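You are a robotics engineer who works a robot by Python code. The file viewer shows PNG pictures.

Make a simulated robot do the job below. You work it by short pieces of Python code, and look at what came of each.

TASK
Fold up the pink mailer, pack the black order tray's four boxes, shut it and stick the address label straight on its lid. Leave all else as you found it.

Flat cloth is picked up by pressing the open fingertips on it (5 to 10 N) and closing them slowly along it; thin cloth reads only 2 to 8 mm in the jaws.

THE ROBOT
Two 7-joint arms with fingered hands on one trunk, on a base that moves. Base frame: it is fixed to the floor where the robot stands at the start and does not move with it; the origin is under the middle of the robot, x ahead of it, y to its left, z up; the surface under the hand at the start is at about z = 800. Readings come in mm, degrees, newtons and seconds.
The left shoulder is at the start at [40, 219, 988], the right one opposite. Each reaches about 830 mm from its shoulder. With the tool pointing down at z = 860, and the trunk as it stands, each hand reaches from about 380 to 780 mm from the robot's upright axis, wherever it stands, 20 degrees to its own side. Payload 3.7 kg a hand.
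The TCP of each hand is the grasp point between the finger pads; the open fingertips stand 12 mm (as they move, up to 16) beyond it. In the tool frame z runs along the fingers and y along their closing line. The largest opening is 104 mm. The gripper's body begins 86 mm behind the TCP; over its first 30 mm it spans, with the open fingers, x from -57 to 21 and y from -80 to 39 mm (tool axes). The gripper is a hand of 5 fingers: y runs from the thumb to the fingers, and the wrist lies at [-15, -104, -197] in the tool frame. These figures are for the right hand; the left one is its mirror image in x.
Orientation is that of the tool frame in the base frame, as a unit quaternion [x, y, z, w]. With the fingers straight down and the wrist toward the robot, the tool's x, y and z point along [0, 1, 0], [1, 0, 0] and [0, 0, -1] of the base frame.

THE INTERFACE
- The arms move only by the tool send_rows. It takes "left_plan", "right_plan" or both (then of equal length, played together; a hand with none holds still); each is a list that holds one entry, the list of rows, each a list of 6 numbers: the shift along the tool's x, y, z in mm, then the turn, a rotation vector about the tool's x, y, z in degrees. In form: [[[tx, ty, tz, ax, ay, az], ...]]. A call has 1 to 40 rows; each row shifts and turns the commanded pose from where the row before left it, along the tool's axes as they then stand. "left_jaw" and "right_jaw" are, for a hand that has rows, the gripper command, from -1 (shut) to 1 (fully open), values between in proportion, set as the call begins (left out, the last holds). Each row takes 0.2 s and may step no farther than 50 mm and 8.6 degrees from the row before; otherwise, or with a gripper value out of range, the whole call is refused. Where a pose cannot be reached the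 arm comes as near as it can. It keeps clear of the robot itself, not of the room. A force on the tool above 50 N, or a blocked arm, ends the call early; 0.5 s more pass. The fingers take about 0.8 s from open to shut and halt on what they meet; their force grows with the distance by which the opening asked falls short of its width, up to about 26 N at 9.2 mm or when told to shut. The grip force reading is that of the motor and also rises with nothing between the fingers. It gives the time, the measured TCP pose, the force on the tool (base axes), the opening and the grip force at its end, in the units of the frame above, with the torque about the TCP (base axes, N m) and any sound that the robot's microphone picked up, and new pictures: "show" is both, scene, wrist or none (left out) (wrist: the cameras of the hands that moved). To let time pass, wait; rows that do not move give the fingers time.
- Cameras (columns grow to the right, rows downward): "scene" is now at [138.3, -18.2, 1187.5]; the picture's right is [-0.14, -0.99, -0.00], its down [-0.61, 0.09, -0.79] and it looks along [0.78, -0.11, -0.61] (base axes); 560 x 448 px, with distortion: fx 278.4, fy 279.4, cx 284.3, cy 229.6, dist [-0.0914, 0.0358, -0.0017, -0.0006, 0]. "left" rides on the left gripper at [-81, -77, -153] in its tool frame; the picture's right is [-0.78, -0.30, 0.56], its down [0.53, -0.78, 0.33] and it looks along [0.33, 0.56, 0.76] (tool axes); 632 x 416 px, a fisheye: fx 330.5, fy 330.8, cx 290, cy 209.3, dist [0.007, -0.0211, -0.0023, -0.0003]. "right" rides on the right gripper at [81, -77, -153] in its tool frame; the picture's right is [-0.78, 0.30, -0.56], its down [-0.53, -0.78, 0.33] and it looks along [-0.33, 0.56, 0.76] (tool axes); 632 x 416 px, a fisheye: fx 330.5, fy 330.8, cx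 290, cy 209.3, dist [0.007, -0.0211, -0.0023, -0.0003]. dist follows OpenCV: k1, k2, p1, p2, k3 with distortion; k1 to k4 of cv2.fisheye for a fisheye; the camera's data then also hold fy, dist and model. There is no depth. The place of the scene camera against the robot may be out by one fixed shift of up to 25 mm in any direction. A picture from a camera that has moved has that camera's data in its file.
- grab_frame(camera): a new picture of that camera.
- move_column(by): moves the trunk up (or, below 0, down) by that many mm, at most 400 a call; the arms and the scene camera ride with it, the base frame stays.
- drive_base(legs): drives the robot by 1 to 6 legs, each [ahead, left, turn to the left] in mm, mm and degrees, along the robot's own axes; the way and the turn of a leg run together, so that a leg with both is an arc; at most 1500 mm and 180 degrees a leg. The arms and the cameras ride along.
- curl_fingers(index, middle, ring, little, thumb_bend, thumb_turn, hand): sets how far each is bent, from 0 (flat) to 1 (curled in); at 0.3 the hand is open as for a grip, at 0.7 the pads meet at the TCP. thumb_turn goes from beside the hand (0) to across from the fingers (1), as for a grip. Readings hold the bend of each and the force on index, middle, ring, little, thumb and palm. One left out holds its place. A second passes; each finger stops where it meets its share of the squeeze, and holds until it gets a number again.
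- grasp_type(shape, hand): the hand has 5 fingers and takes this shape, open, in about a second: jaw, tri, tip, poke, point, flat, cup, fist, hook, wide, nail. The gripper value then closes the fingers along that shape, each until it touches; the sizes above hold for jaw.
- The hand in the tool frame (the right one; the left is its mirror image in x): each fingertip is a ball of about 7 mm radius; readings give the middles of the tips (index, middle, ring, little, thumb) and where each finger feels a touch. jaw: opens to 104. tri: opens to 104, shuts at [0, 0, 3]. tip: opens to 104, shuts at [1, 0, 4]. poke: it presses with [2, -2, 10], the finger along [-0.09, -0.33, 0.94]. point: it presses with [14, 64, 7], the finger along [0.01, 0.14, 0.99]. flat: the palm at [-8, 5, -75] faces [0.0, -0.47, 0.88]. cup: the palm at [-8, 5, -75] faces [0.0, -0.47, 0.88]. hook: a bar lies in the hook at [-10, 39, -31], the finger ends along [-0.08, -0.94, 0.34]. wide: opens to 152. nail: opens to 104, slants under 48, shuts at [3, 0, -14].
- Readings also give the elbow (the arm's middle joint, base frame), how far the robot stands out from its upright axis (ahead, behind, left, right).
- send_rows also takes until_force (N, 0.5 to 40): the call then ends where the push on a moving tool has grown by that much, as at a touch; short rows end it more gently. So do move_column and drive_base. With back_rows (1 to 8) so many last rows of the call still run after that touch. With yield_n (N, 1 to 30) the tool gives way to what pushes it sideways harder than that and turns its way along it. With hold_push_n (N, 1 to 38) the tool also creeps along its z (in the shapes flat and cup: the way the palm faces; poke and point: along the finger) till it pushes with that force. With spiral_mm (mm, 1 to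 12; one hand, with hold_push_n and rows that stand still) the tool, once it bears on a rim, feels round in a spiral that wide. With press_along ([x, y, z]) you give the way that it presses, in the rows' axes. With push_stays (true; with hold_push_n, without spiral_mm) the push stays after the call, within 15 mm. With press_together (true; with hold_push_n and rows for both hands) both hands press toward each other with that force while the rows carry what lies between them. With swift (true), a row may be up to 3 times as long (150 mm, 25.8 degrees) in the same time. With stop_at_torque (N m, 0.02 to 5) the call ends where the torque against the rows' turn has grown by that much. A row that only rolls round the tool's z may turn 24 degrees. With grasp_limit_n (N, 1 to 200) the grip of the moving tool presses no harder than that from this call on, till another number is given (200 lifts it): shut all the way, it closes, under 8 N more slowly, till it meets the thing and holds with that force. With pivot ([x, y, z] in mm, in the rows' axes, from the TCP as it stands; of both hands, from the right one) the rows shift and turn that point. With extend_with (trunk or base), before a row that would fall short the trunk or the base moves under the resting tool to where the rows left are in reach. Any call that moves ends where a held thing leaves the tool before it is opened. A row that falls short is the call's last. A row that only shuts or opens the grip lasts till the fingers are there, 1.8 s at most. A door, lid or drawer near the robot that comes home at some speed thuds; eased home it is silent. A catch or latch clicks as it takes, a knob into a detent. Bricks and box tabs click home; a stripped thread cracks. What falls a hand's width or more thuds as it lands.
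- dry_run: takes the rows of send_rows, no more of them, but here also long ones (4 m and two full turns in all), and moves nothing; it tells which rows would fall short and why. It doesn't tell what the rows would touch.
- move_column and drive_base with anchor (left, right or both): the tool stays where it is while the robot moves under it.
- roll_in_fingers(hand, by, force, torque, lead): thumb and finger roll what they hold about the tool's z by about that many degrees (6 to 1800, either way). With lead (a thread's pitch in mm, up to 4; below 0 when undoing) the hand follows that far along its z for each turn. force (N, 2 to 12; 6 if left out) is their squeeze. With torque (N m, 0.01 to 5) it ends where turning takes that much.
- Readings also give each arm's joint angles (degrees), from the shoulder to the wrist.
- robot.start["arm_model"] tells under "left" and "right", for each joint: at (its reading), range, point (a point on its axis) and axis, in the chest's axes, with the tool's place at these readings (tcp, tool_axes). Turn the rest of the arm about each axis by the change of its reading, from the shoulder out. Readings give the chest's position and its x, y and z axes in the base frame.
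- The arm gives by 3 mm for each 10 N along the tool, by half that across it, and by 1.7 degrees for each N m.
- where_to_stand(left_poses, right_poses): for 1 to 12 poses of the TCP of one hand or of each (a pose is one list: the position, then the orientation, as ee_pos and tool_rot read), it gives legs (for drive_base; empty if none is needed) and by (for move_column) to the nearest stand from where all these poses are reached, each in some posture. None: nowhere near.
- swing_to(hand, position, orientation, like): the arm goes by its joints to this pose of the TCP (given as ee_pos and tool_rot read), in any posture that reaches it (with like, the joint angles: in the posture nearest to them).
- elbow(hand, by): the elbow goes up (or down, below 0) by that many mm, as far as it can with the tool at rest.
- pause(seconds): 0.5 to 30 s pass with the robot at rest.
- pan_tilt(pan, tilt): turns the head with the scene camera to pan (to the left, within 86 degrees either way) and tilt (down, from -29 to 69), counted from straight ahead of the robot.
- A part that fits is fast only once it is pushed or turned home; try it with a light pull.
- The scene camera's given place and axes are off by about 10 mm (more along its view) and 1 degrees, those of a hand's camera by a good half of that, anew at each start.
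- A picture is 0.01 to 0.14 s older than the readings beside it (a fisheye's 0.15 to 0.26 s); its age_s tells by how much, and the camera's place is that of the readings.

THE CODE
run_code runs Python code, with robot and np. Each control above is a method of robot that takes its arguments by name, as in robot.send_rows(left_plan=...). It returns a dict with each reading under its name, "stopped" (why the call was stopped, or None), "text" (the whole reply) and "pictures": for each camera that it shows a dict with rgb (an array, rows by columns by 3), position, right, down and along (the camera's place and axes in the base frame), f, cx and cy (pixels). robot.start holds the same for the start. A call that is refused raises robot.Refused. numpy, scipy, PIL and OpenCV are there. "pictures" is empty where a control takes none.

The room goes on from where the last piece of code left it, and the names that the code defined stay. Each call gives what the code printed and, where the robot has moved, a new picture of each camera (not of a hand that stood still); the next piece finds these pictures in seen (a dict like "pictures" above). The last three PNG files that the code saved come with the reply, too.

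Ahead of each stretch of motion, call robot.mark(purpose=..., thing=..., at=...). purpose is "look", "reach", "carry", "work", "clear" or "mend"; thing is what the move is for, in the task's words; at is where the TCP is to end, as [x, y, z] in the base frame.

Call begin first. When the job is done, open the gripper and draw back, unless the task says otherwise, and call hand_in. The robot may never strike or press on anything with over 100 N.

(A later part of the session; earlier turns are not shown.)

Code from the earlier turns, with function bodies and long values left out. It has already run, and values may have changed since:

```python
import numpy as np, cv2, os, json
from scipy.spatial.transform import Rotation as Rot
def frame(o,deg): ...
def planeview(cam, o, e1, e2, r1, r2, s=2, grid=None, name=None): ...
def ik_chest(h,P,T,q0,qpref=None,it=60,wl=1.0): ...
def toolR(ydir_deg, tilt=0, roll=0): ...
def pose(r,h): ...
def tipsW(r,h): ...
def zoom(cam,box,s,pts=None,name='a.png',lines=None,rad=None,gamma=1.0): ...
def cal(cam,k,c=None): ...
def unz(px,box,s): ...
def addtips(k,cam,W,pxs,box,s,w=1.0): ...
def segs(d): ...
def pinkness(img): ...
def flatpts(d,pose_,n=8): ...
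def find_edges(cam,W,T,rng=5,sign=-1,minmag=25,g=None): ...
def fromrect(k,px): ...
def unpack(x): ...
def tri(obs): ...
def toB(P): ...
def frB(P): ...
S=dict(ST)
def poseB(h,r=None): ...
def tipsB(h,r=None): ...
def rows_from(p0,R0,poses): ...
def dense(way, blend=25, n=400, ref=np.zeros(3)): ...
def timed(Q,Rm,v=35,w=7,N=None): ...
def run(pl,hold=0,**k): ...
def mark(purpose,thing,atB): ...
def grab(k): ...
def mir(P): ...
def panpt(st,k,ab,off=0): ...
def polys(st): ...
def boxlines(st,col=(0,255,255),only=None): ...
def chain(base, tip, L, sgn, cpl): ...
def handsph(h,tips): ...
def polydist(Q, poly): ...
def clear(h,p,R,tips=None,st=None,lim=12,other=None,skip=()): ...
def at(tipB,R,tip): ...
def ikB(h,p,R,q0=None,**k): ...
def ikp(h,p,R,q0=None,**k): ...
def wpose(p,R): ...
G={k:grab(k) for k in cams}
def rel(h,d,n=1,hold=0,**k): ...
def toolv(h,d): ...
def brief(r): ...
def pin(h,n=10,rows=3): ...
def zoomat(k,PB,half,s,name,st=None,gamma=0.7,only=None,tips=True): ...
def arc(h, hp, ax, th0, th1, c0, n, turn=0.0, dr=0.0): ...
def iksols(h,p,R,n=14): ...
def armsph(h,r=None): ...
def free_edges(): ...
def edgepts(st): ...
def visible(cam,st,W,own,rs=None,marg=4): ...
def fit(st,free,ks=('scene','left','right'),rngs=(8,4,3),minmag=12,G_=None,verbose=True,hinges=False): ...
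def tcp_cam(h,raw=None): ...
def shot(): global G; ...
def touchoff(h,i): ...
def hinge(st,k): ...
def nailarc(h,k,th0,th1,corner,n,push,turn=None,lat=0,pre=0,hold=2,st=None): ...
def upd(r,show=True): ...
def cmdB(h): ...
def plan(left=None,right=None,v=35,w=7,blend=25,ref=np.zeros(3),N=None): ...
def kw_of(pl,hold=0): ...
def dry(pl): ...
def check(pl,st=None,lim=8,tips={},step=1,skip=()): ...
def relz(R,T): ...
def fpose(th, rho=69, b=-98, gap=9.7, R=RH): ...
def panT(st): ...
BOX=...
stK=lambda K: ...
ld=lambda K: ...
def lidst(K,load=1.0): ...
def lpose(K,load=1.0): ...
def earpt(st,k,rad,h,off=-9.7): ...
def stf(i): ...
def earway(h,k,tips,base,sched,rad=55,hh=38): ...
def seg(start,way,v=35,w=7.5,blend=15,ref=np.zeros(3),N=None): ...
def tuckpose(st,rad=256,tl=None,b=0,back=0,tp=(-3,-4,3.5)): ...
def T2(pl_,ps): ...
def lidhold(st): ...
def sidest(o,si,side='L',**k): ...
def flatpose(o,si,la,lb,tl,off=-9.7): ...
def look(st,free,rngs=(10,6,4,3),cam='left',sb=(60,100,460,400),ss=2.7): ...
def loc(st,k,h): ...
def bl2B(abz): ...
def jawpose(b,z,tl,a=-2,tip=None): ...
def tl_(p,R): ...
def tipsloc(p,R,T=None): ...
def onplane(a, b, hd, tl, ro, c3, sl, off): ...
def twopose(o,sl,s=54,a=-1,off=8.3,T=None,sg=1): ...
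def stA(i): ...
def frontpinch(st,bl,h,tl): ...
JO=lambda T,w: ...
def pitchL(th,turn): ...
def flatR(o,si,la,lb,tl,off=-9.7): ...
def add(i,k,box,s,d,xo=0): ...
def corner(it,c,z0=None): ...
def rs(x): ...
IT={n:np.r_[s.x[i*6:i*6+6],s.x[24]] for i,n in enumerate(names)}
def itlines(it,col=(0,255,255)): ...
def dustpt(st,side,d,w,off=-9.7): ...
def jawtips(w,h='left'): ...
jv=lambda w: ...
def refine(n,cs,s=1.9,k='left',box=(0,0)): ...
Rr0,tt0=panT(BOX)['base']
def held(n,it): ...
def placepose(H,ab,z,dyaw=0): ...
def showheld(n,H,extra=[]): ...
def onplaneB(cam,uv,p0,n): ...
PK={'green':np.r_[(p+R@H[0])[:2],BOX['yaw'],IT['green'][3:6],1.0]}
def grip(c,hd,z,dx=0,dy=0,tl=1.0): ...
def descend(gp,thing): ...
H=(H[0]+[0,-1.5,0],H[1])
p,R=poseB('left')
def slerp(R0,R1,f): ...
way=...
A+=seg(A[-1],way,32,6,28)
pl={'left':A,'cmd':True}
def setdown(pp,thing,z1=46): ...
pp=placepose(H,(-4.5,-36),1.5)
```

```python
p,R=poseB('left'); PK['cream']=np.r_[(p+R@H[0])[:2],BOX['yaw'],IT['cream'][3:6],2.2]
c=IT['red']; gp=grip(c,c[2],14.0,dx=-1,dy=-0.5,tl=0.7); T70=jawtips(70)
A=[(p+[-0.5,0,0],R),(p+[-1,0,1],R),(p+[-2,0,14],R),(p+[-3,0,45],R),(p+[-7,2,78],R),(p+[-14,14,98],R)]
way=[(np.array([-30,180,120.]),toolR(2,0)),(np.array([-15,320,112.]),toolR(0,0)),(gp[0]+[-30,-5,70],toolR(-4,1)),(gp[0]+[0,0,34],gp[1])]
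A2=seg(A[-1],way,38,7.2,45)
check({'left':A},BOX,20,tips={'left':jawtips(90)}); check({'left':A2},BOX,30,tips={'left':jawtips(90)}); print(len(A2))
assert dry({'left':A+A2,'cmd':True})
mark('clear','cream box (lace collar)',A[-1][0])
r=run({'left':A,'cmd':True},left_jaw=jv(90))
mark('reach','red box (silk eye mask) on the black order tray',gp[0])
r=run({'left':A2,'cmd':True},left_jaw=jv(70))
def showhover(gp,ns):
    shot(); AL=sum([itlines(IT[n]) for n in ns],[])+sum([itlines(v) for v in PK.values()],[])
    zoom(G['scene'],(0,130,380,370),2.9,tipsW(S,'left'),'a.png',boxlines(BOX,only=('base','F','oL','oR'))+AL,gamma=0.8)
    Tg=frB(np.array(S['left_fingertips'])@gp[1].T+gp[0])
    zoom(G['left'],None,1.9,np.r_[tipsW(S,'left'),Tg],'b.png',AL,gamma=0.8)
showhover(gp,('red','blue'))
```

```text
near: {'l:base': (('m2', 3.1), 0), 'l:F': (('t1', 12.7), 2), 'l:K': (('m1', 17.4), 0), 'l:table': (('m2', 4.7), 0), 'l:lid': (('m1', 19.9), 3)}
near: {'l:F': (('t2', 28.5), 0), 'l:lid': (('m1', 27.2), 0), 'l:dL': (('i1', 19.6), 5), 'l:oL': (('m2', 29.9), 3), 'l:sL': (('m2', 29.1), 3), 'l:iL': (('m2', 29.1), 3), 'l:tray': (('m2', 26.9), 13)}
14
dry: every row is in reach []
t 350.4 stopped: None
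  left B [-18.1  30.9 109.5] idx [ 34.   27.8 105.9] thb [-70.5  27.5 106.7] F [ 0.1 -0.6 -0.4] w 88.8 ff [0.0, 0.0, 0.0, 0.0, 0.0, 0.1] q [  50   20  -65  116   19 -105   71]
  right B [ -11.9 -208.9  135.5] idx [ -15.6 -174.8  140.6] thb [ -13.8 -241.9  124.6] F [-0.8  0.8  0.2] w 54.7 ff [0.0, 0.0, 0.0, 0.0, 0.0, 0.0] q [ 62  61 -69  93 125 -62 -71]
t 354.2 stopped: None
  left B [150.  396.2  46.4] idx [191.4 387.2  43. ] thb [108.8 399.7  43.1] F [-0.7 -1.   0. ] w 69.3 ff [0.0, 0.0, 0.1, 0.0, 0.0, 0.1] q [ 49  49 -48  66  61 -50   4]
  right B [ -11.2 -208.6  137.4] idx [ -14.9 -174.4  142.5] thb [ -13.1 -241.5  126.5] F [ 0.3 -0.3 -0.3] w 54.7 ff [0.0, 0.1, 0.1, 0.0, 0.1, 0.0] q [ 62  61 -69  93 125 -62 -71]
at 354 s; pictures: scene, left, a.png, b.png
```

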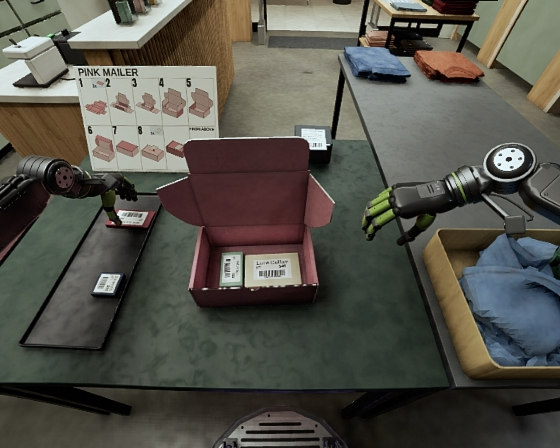

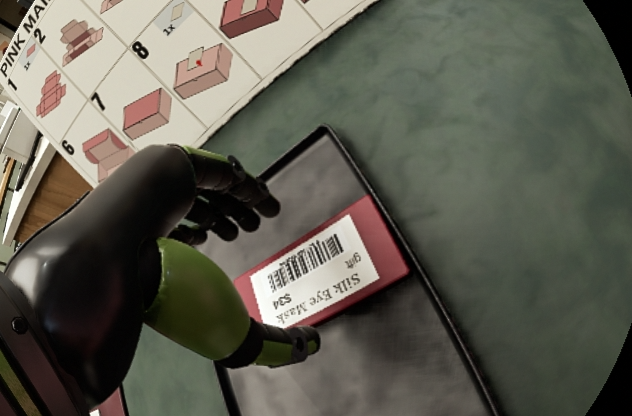

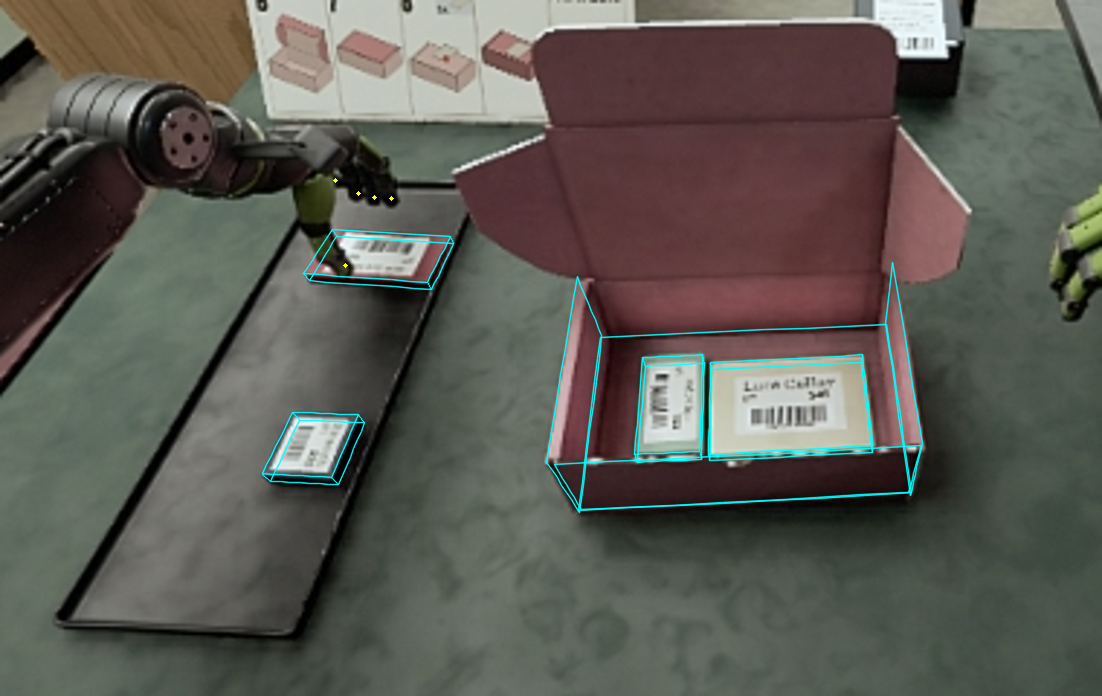

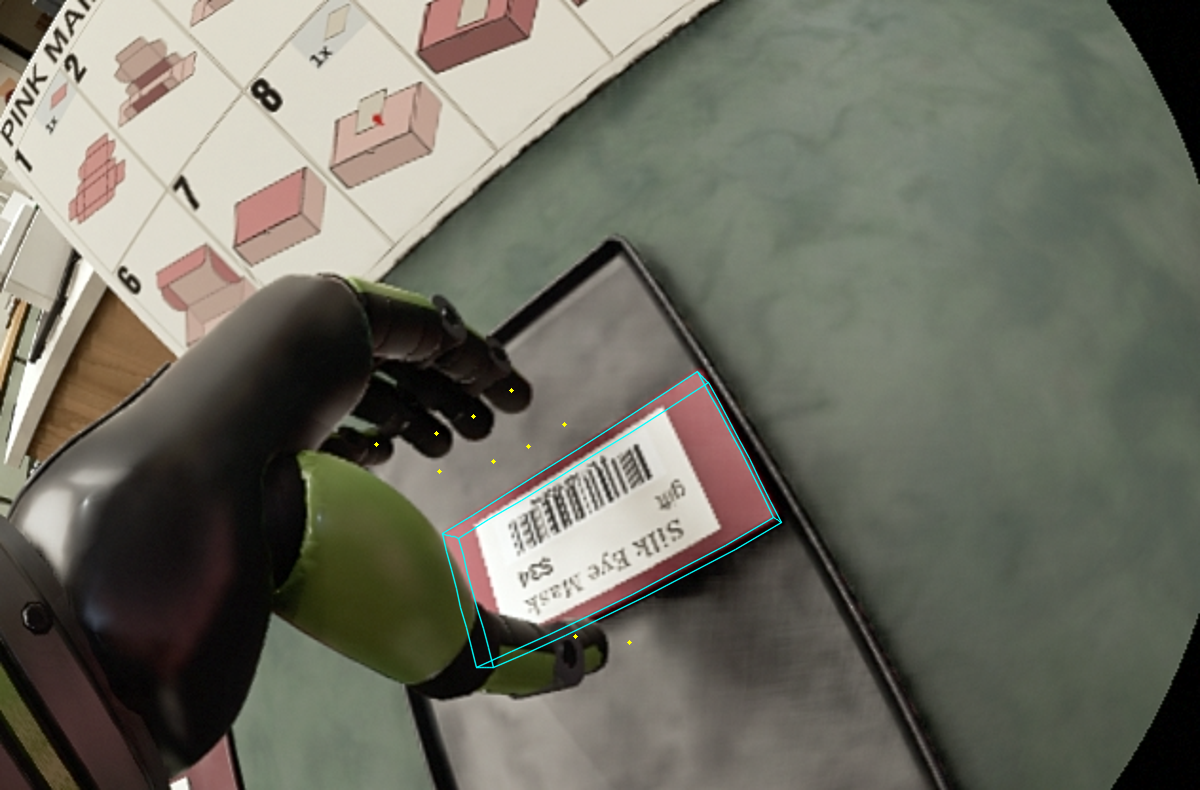

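```python
descend(gp,'red box (silk eye mask) on the black order tray')
p,R=poseB('left')
r=run({'left':[(p+[0,0,0.3],R)],'cmd':True},hold=5,left_jaw=jv(48))
print(np.round(tipsB('left'),1))
H=held('red',np.r_[c[:6],2.4]); print(np.round(H[0],1)); showheld('red',H)
```

```text
t 355.2 stopped: None
  left B [148.1 396.5  19.3] idx [189.5 387.6  16.2] thb [106.9 400.   15.7] F [-1.  -0.  -0.4] w 69.3 ff [0.1, 0.0, 0.0, 0.1, 0.1, 0.0] q [ 47  48 -48  64  60 -46   4]
  right B [ -11.3 -208.5  137.4] idx [ -15.  -174.4  142.5] thb [ -13.2 -241.4  126.5] F [ 0.2 -0.2  0.6] w 54.7 ff [0.0, 0.0, 0.1, 0.0, 0.1, 0.0] q [ 62  61 -69  93 125 -62 -71]
t 356.7 stopped: stopped in row 4 (left hand): the force on the tool changed by as much as was asked; the commanded pose now lies on the row's line, as far along as the tool got
  > left_touch: [-, -, -, -, [-3.3, -47.3, 11.6]]
  left B [149.3 396.9  13.1] idx [190.6 387.8   9.5] thb [106.7 400.9   9.5] F [ 0.3 -0.8  1.3] w 69.3 ff [0.1, 0.3, 0.0, 0.0, 0.5, 0.0] q [ 47  47 -48  62  60 -46   3]
  right B [ -11.3 -208.5  137.4] idx [ -15.  -174.4  142.5] thb [ -13.2 -241.4  126.5] F [ 0.8  0.1 -0.9] w 54.7 ff [0.0, 0.0, 0.0, 0.1, 0.0, 0.1] q [ 62  61 -69  93 125 -62 -71]
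[[190.6 387.8   9.5]
 [192.3 404.8   9.8]
 [194.9 419.9  12.6]
 [196.5 435.7  26.9]
 [106.7 400.9   9.5]] [0.1 0.4]
t 358.6 stopped: None
  > left_mean force: [0.31, 0.01, 1.61]
  > left_touch: [[-6.5, 29.7, 4.3], [11.5, 29.6, 5.2], [27.3, 29.0, -0.5], -, [-1.4, -29.4, 3.0]]
  > right_mean force: [-0.01, -0.11, 0.1]
  left B [149.4 396.8  13.6] idx [182.8 387.8  10. ] thb [117.  399.4  10. ] F [-0.3 -0.5  2. ] w 51.9 ff [5.8, 2.8, 1.1, 0.0, 10.6, 0.0] q [ 47  47 -48  62  60 -47   3]
  right B [ -11.4 -208.7  137.4] idx [ -15.1 -174.6  142.5] thb [ -13.2 -241.6  126.5] F [-0.5 -0.1  0.1] w 54.7 ff [0.0, 0.0, 0.0, 0.0, 0.0, 0.0] q [ 62  61 -69  93 125 -62 -71]
[[182.8 387.8  10. ]
 [184.9 405.   10.5]
 [187.2 421.1  13.7]
 [182.9 437.   25.9]
 [117.  399.4  10. ]]
[ 0.7 -0.2 11.2]
at 359 s; pictures: scene, left, b.png, a.png
```

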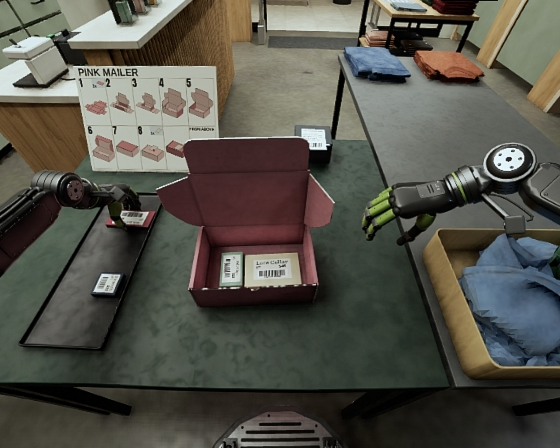

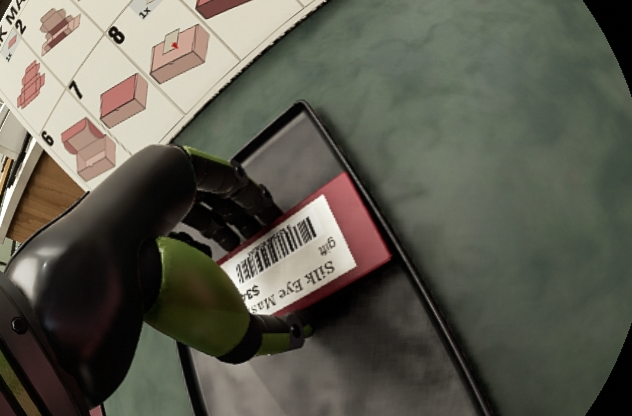

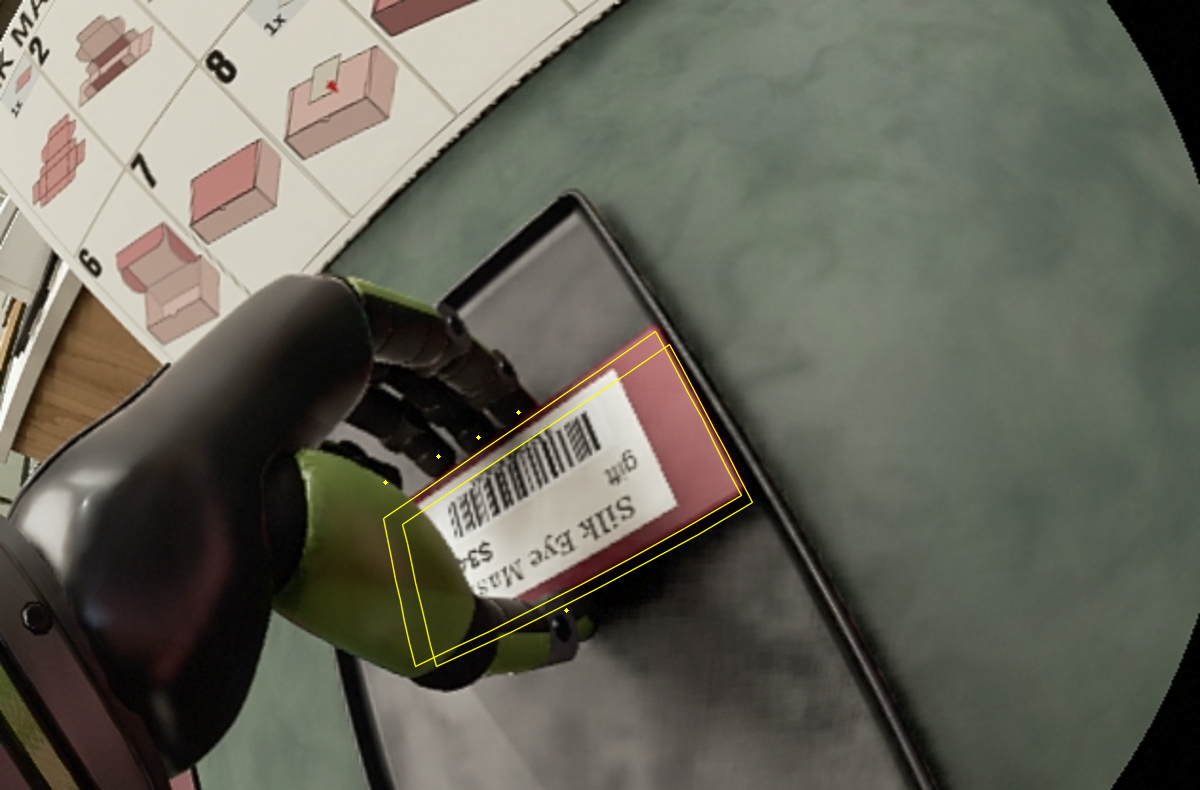

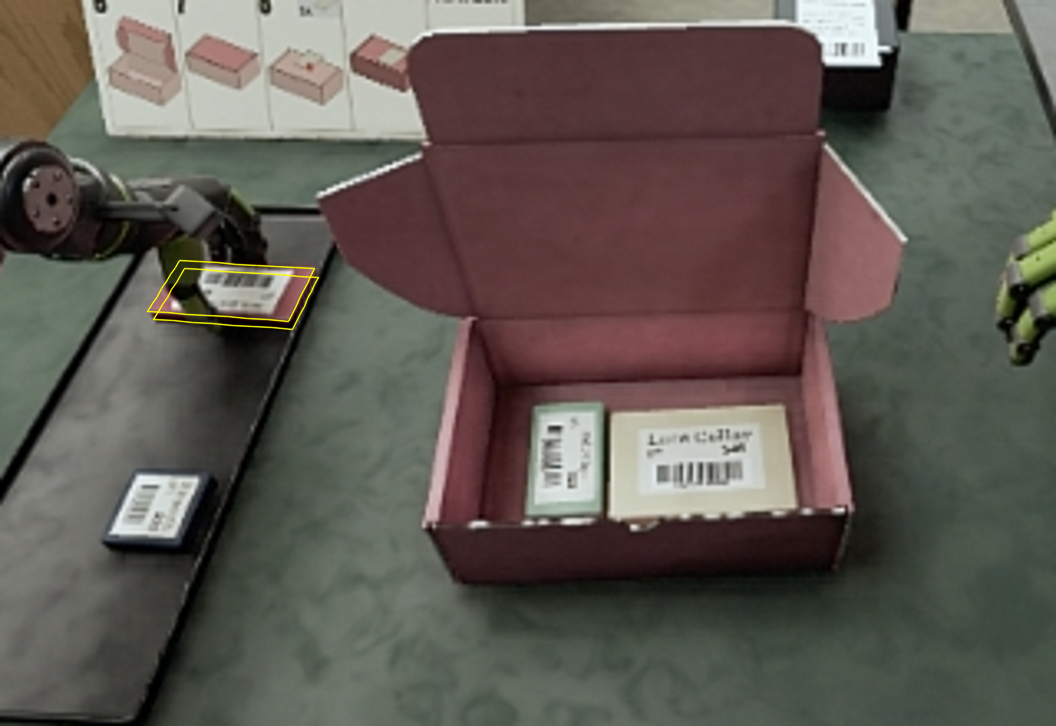

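```python
pp=placepose(H,(0,-36),12.4); print(np.round(pp[0],1),clear('left',*pp,None,BOX,20))
p,R=poseB('left')
way=[(p+[0,0,26],R),(np.array([40,380,100.]),slerp(R,pp[1],0.3)),(np.array([-22,290,116.]),slerp(R,pp[1],0.7)),(pp[0]+[-12,50,92],pp[1]),(pp[0]+[-3,0,86],pp[1]),(pp[0]+[0,0,50],pp[1]),(pp[0]+[0,0,20],pp[1])]
A=[(p+[0,0,4],R)]; A+=seg(A[-1],way,33,6,30)+[(pp[0]+[0,0,6],pp[1])]
pl={'left':A,'cmd':True}; print(len(A)); check(pl,BOX,25)
print([np.round(Rr0.T@(p_+R_@H[0]-tt0)).astype(int).tolist() for p_,R_ in A])
assert dry(pl)
mark('carry','red box (silk eye mask)',pp[0])
r=run(pl)
p,R=poseB('left'); print(np.round(p-pp[0],1))
if S['left_grip_width']>48 and not r['stopped']:
    rel('left',np.r_[(pp[0]-p)[:2],pp[0][2]-p[2]-4],4,until_force=2.5); print(np.round(poseB('left')[0]-pp[0],1))
showheld('red',H,itlines(PK['green']))
```

```text
[-2.8 13.6 23.6] {'base': ('t2', 13.0), 'table': ('t2', 14.6)}
21
near: {'l:table': (('t2', 8.6), 0), 'l:tray': (('t2', -4.0), 0), 'l:dL': (('m0', 20.9), 10), 'l:lid': (('m0', 21.0), 17), 'l:K': (('m0', 21.8), 19), 'l:base': (('t2', 19.0), 20)}
[[175, 337, 6], [171, 337, 20], [149, 335, 43], [120, 332, 59], [92, 330, 74], [64, 320, 88], [42, 298, 94], [22, 272, 99], [4, 246, 103], [-3, 214, 105], [-4, 182, 105], [-5, 149, 105], [-6, 117, 105], [-7, 84, 105], [-8, 52, 104], [-8, 19, 104], [-6, -13, 101], [-2, -35, 79], [0, -36, 47], [0, -36, 32], [0, -36, 18]]
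dry: every row is in reach []
t 363.6 stopped: None
  > left_touch: [[-6.1, 30.5, 4.2], [11.7, 30.0, 2.8], [26.5, 29.9, -0.1], -, [-0.3, -28.3, 3.1]]
  left B [-3.9 13.5 32.3] idx [30.5  9.2 28.8] thb [-36.3  11.6  28.6] F [-0.1  0.3 -0.6] w 51.9 ff [5.6, 2.8, 1.2, 0.1, 9.8, 0.0] q [ 44  18 -69 105  12 -92  72]
  right B [ -11.6 -209.7  135.3] idx [ -15.3 -175.6  140.4] thb [ -13.4 -242.6  124.4] F [0.2 0.  0.1] w 54.7 ff [0.1, 0.0, 0.0, 0.1, 0.0, 0.0] q [ 62  61 -69  93 125 -62 -71]
[-1.1 -0.1  8.7]
t 364.9 stopped: stopped in row 4 (left hand): the force on the tool changed by as much as was asked; the commanded pose now lies on the row's line, as far along as the tool got
  > left_touch: [[-5.9, 30.7, 4.2], [12.0, 30.7, 3.6], [26.8, 30.8, 0.0], -, [0.4, -28.3, 3.1]]
  left B [-4.4 12.9 25.2] idx [30.   8.6 21.7] thb [-36.8  11.   21.6] F [ 0.1 -0.1  1. ] w 51.9 ff [5.6, 2.9, 1.2, 0.1, 10.5, 0.0] q [ 43  18 -69 104  11 -91  72]
  right B [ -11.6 -209.6  135.2] idx [ -15.3 -175.5  140.3] thb [ -13.4 -242.5  124.3] F [ 0.   0.  -0.1] w 54.7 ff [0.0, 0.0, 0.1, 0.1, 0.0, 0.0] q [ 62  61 -69  93 125 -62 -71]
[-1.6 -0.7  1.6]
at 365 s; pictures: scene, left, b.png, a.png
```

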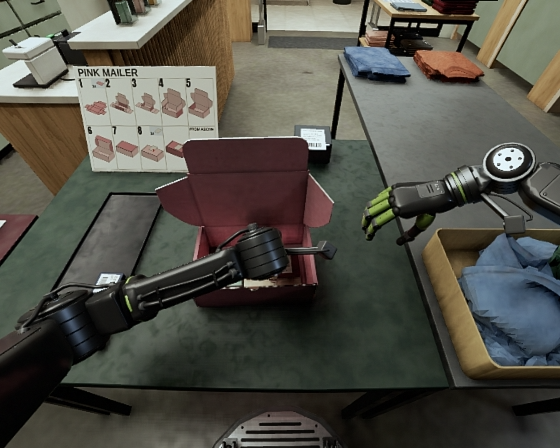

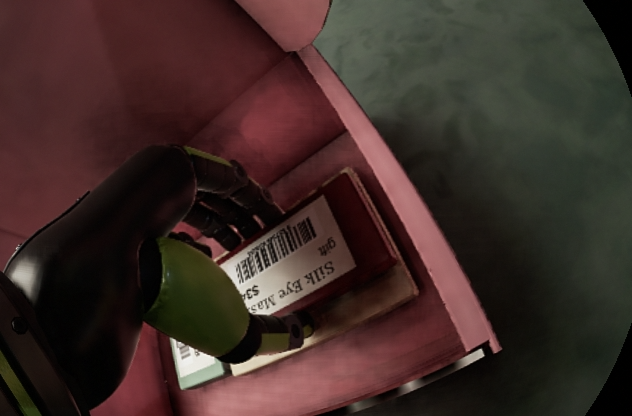

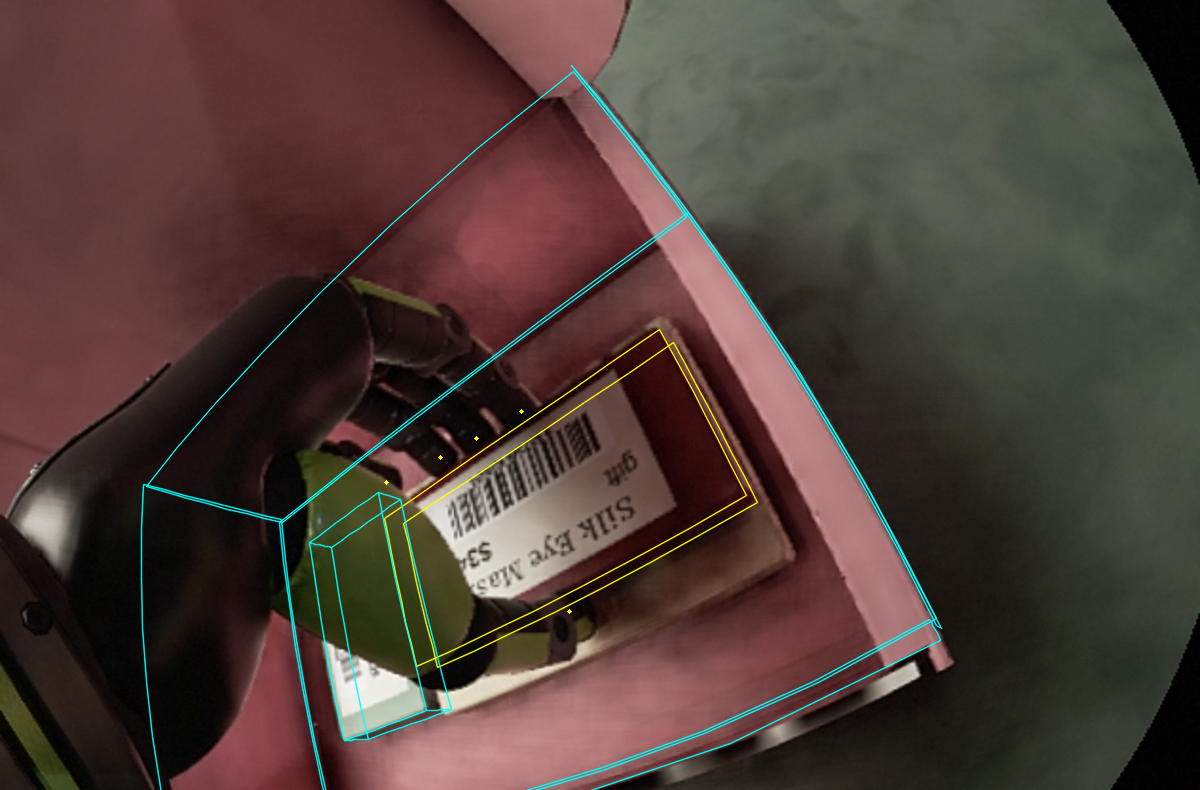

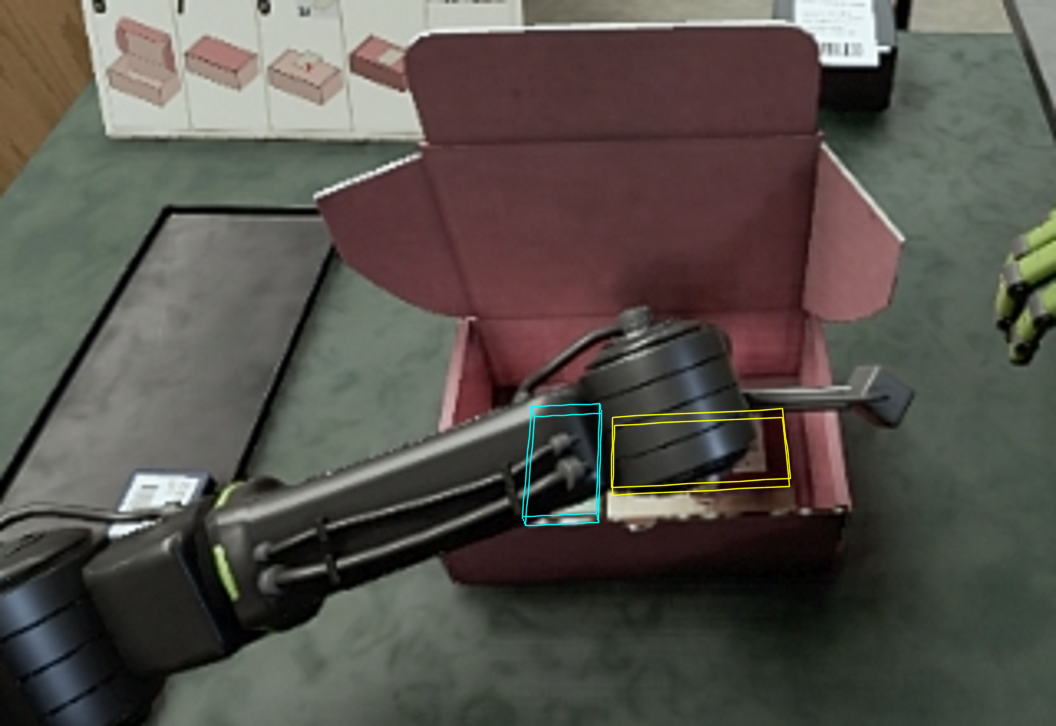

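```python
p,R=poseB('left'); PK['red']=np.r_[(p+R@H[0])[:2],BOX['yaw'],IT['red'][3:6],13.5]
c=IT['blue']; gp=grip(c,c[2],14.0,dx=-4,dy=0,tl=0.7)
A=[(p+[0,0,0],R),(p+[0,0,1],R)]
way=[(p+[-2,0,40],R),(p+[-8,8,86],R),(np.array([-38,200,118.]),toolR(2,0)),(gp[0]+[2,-30,85],toolR(-1,1)),(gp[0]+[0,0,34],gp[1])]
A+=seg(A[-1],way,34,7.2,28)
pl={'left':A,'cmd':True}
check(pl,BOX,22,tips={'left':jawtips(68)}); print(len(A),[np.round(Rr0.T@(p_-tt0)).astype(int).tolist() for p_,R_ in A])
assert dry(pl)
mark('reach','blue box (brooch) on the black order tray',gp[0])
r=run(pl,left_jaw=jv(67))
showhover(gp,('blue',))
```

```text
near: {'l:base': (('m2', 14.5), 0), 'l:F': (('t0', 21.2), 0), 'l:table': (('m2', 16.1), 0)}
17 [[-1, -37, 25], [-1, -37, 26], [-2, -37, 41], [-5, -35, 74], [-9, -23, 104], [-12, 8, 113], [-15, 41, 114], [-17, 74, 115], [-20, 108, 116], [-22, 141, 117], [-23, 174, 115], [-23, 207, 111], [-23, 240, 107], [-23, 273, 102], [-23, 303, 88], [-23, 321, 61], [-23, 329, 48]]
dry: every row is in reach []
t 370.2 stopped: None
  left B [-47.3 377.8  46.7] idx [ -6.  370.6  43.6] thb [-89.5 378.7  42.5] F [0.9 0.8 0.1] w 69.4 ff [0.0, 0.0, 0.0, 0.0, 0.0, 0.0] q [ 20  83 -47 116  42 -40  49]
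  right B [ -11.3 -209.2  137.5] idx [ -15.  -175.1  142.5] thb [ -13.1 -242.1  126.7] F [ 0.1 -0.2 -0.9] w 54.7 ff [0.0, 0.1, 0.0, 0.1, 0.0, 0.0] q [ 62  60 -69  93 125 -62 -71]
at 370 s; pictures: scene, left, a.png, b.png
```

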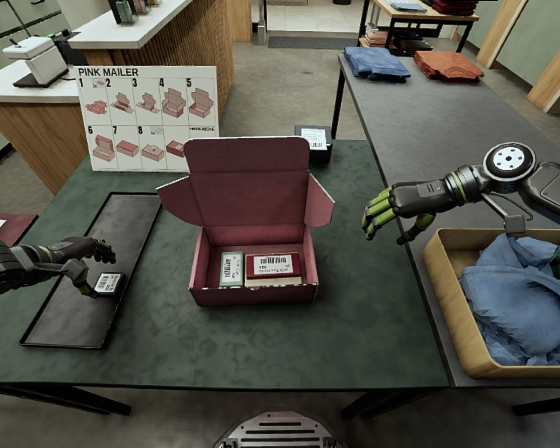

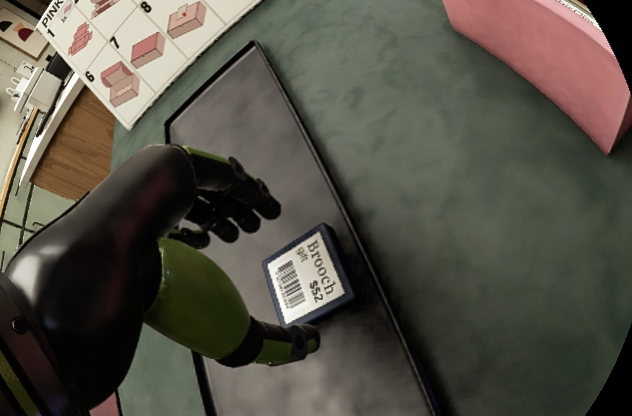

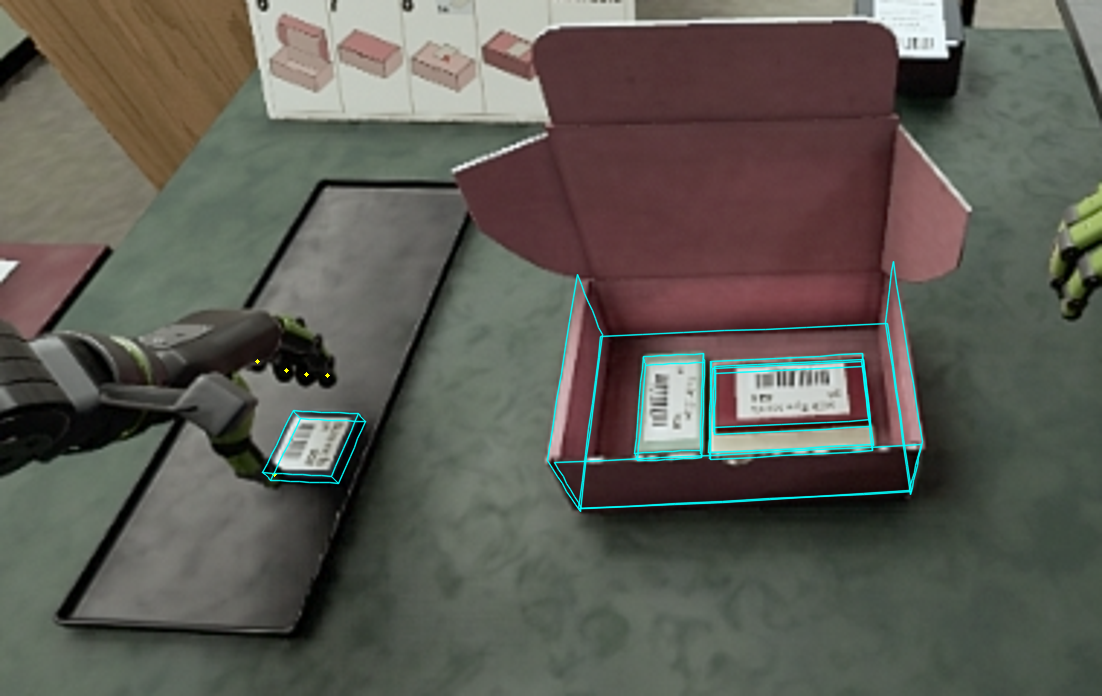

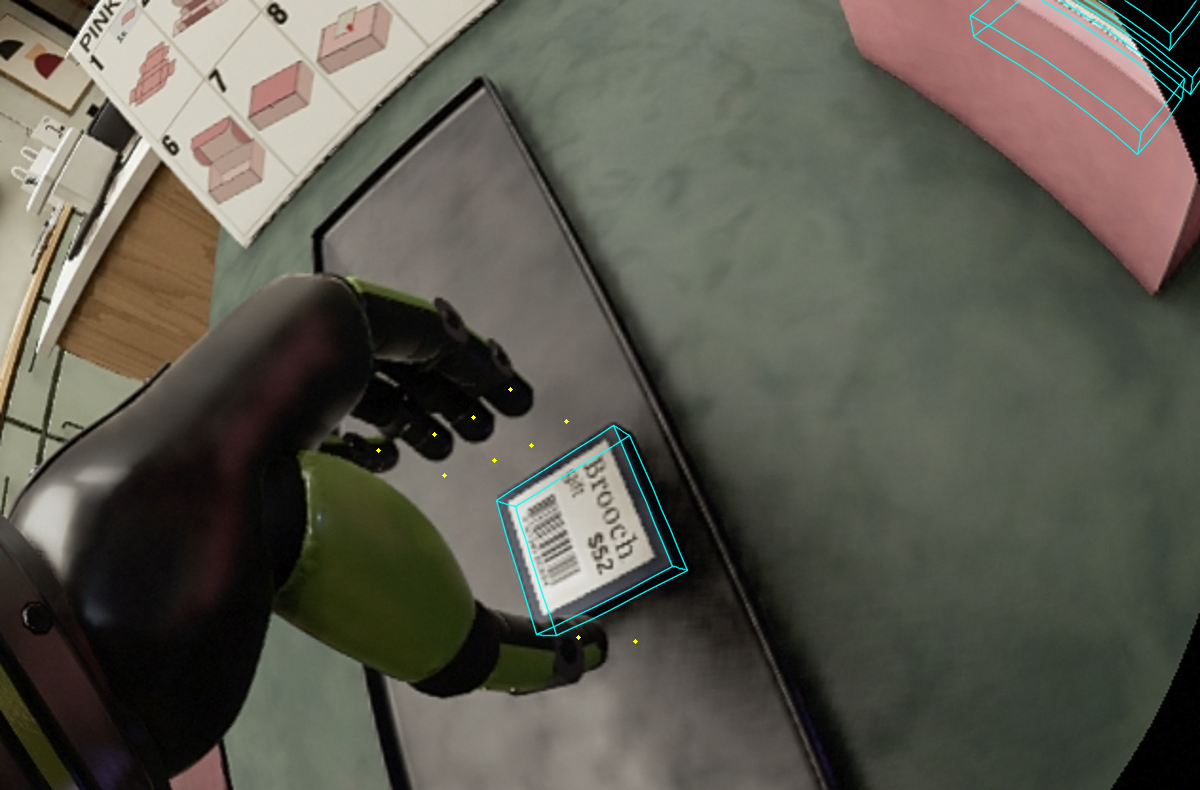

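```python
gp=grip(c,c[2],14.0,dx=-4,dy=0.5,tl=0.5)
descend(gp,'blue box (brooch) on the black order tray')
p,R=poseB('left')
r=run({'left':[(p+[0,0,0.4],R)],'cmd':True},hold=5,left_jaw=jv(46.5))
print(np.round(tipsB('left'),1))
H=held('blue',np.r_[c[:6],2.4]); print(np.round(H[0],1)); showheld('blue',H)
```

```text
t 371.2 stopped: None
  left B [-48.7 377.   18.9] idx [ -7.5 369.8  15.9] thb [-91.  377.9  14.6] F [ 0.1 -0.3 -0.4] w 69.4 ff [0.0, 0.0, 0.0, 0.1, 0.0, 0.1] q [ 18  80 -48 113  38 -38  51]
  right B [ -11.4 -209.1  137.5] idx [ -15.1 -175.   142.5] thb [ -13.2 -242.1  126.7] F [ 0.2  0.6 -0.1] w 54.7 ff [0.0, 0.0, 0.1, 0.0, 0.1, 0.0] q [ 62  60 -69  93 125 -62 -71]
t 372.9 stopped: stopped in row 4 (left hand): the force on the tool changed by as much as was asked; the commanded pose now lies on the row's line, as far along as the tool got
  > left_touch: [[-10.0, 41.4, 12.3], -, -, -, -]
  left B [-47.8 378.2  13.7] idx [ -9.8 370.7  10.1] thb [-81.  379.1  10.2] F [-0.1 -0.3  2. ] w 59.2 ff [0.7, 0.1, 0.0, 0.0, 0.1, 0.0] q [ 18  79 -48 112  38 -38  50]
  right B [ -11.2 -209.3  137.4] idx [ -14.9 -175.2  142.4] thb [ -13.1 -242.2  126.6] F [ 0.6  1.  -0.5] w 54.7 ff [0.0, 0.0, 0.1, 0.0, 0.1, 0.0] q [ 62  60 -69  93 125 -62 -71]
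[[ -9.8 370.7  10.1]
 [ -8.  387.9  10. ]
 [ -4.8 403.3  14. ]
 [ -5.6 419.4  26.6]
 [-81.  379.1  10.2]] [-0.1  0.3]
t 374.6 stopped: None
  > left_mean force: [-0.15, 0.04, -0.28]
  > left_touch: [[-5.9, 30.2, 4.2], [11.2, 28.9, 4.2], [27.2, 29.1, 0.1], -, [-0.3, -27.2, 3.3]]
  > right_mean force: [0.1, 0.12, 0.1]
  left B [-47.2 377.2  14.5] idx [-13.3 370.5  10.3] thb [-79.6 377.5  11.4] F [-0.4  1.1 -0.6] w 50.7 ff [5.6, 3.8, 0.8, 0.0, 10.1, 0.0] q [ 18  79 -48 112  38 -38  50]
  right B [ -11.3 -209.2  137.5] idx [ -15.  -175.1  142.5] thb [ -13.1 -242.1  126.7] F [-0.7  0.3 -0.3] w 54.7 ff [0.0, 0.0, 0.0, 0.0, 0.0, 0.0] q [ 62  61 -69  93 125 -62 -71]
[[-13.3 370.5  10.3]
 [-12.5 388.1  10.2]
 [-10.9 403.2  14.6]
 [-15.  418.7  26.8]
 [-79.6 377.5  11.4]]
[ 4.  -1.2 12.1]
at 375 s; pictures: scene, left, b.png, a.png
```

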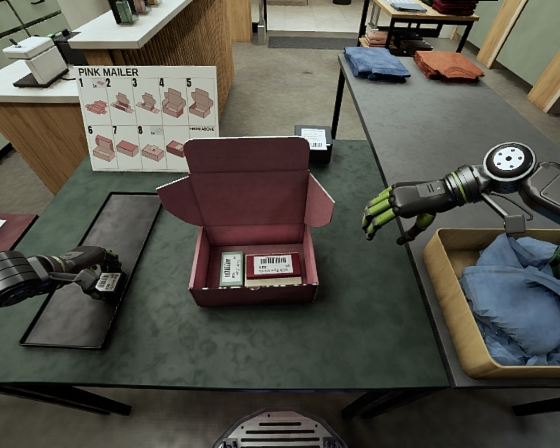

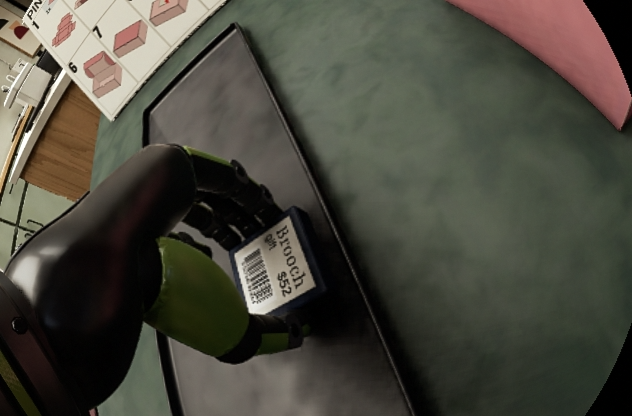

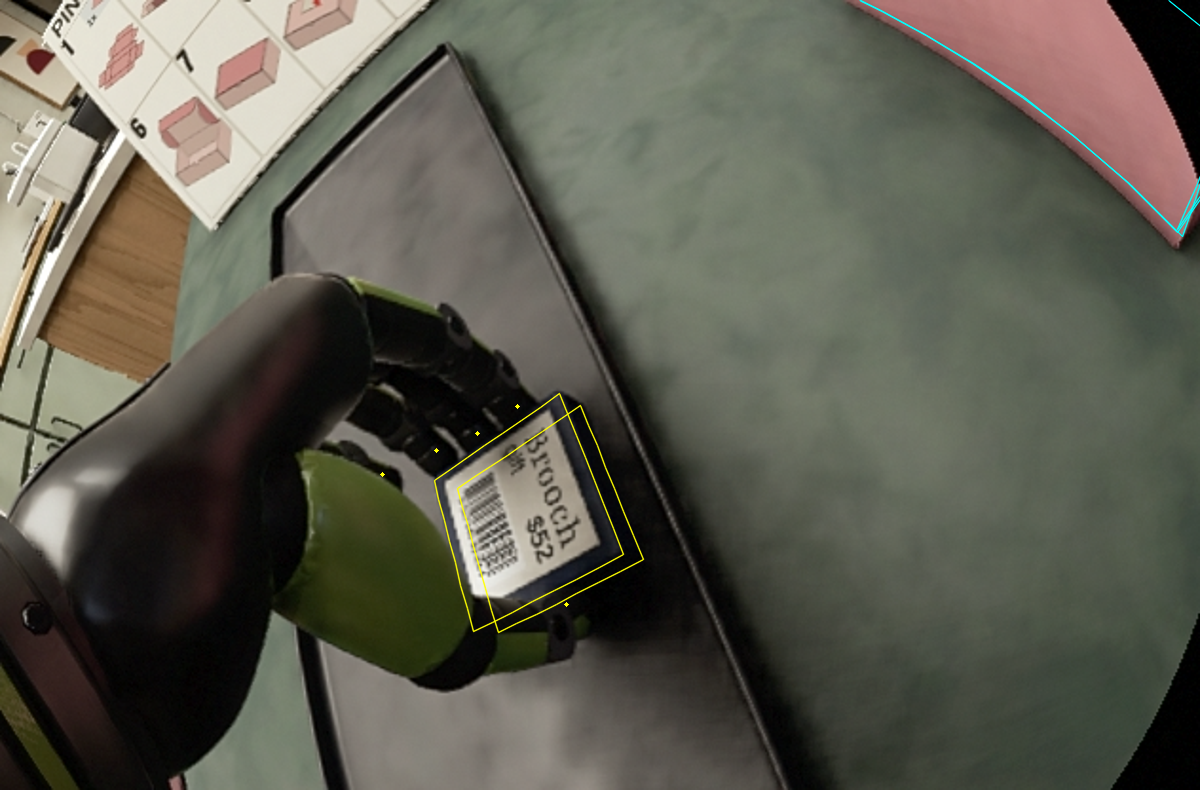

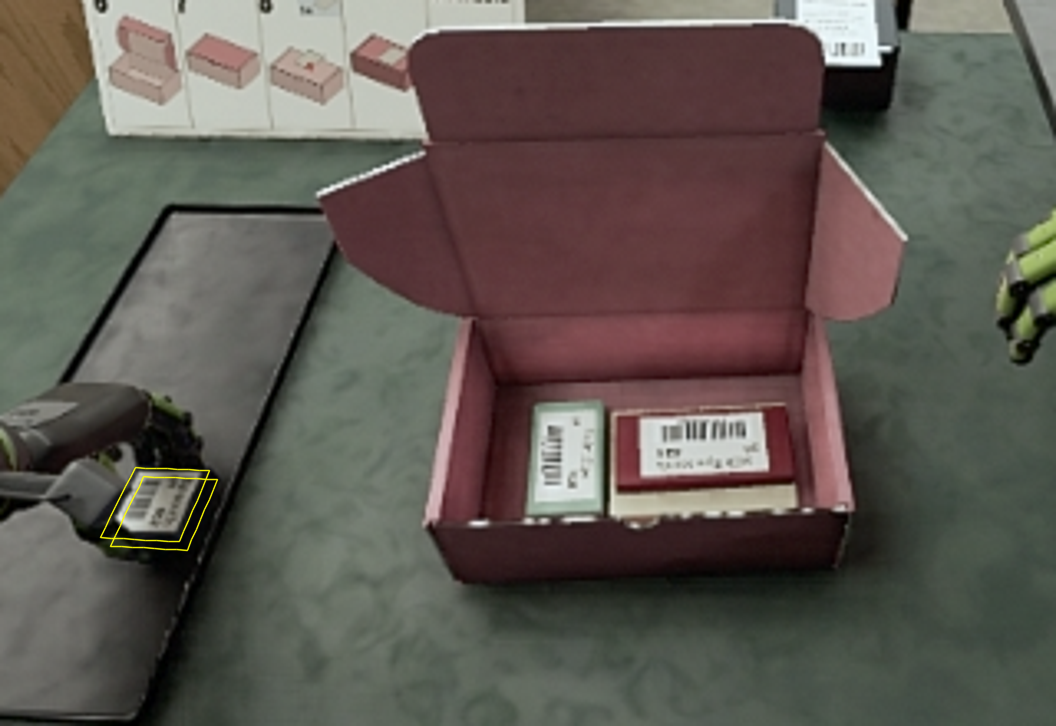

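```python
H=(H[0]+[0,0.8,0],H[1])
pp=placepose(H,(2,56.5),14.8); print(np.round(pp[0],1),clear('left',*pp,None,BOX,20))
p,R=poseB('left')
way=[(p+[0,0,26],R),(np.array([-42,320,104.]),slerp(R,pp[1],0.3)),(pp[0]+[-12,70,90],pp[1]),(pp[0]+[-3,0,84],pp[1]),(pp[0]+[0,0,50],pp[1]),(pp[0]+[0,0,20],pp[1])]
A=[(p+[0,0,4],R)]; A+=seg(A[-1],way,31,6,26)+[(pp[0]+[0,0,6],pp[1])]
pl={'left':A,'cmd':True}; print(len(A)); check(pl,BOX,20)
print([np.round(Rr0.T@(p_+R_@H[0]-tt0)).astype(int).tolist() for p_,R_ in A])
assert dry(pl)
mark('carry','blue box (brooch)',pp[0])
r=run(pl)
p,R=poseB('left'); print(np.round(p-pp[0],1))
if S['left_grip_width']>48 and not r['stopped']:
    rel('left',np.r_[(pp[0]-p)[:2],pp[0][2]-p[2]-4],4,until_force=2.5); print(np.round(poseB('left')[0]-pp[0],1))
showheld('blue',H,itlines(PK['green']))
```

```text
[ -6.1 102.7  26.9] {'base': ('m2', 15.6), 'eKL': ('l1', 13.8), 'sL': ('l0', 13.8), 'iL': ('l0', 13.8), 'table': ('m2', 17.2)}
16
near: {'l:table': (('m2', 8.8), 0), 'l:tray': (('m2', -3.8), 0), 'l:lid': (('m0', 19.8), 12), 'l:eKL': (('l1', 14.1), 15), 'l:sL': (('l0', 14.5), 15), 'l:iL': (('l1', 14.4), 15)}
[[-22, 333, 6], [-22, 331, 19], [-22, 318, 45], [-21, 298, 67], [-20, 276, 86], [-18, 248, 94], [-15, 219, 97], [-12, 190, 99], [-9, 161, 102], [-6, 132, 104], [-4, 102, 103], [-2, 73, 99], [1, 57, 77], [2, 57, 48], [2, 56, 35], [2, 56, 21]]
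dry: every row is in reach []
t 378.4 stopped: None
  > left_touch: [[-6.2, 29.4, 4.4], [10.8, 29.2, 3.4], [26.7, 29.3, -0.1], -, [-0.6, -26.8, 3.4]]
  left B [ -5.8 101.6  34.3] idx [28.6 98.1 30.3] thb [-38.1  98.9  31.1] F [-0.3  0.9 -0.3] w 50.5 ff [6.1, 3.8, 0.6, 0.2, 10.3, 0.0] q [ 38  32 -61 114  15 -88  66]
  right B [ -11.9 -207.9  136.4] idx [ -15.6 -173.8  141.5] thb [ -13.8 -240.8  125.5] F [ 0.3 -0.   0.5] w 54.7 ff [0.0, 0.0, 0.0, 0.1, 0.0, 0.0] q [ 62  61 -69  93 125 -62 -71]
[ 0.2 -1.2  7.4]
t 379.8 stopped: stopped in row 4 (left hand): the force on the tool changed by as much as was asked; the commanded pose now lies on the row's line, as far along as the tool got
  > left_touch: [[-5.9, 29.2, 4.7], [10.2, 29.5, 3.1], [27.0, 28.7, -0.2], -, [-0.2, -27.1, 2.8]]
  left B [ -5.5 102.8  28.8] idx [28.9 99.4 24.7] thb [-37.8 100.   25.7] F [ 0.1 -0.6  0.9] w 50.9 ff [5.5, 3.9, 0.7, 0.0, 10.7, 0.0] q [ 37  32 -61 113  14 -87  66]
  right B [ -11.9 -207.7  136.3] idx [ -15.6 -173.6  141.4] thb [ -13.7 -240.6  125.4] F [-0.2  0.4  0.1] w 54.7 ff [0.0, 0.0, 0.0, 0.0, 0.1, 0.0] q [ 62  61 -69  93 125 -62 -71]
[0.6 0.  1.9]
at 380 s; pictures: scene, left, b.png, a.png
```

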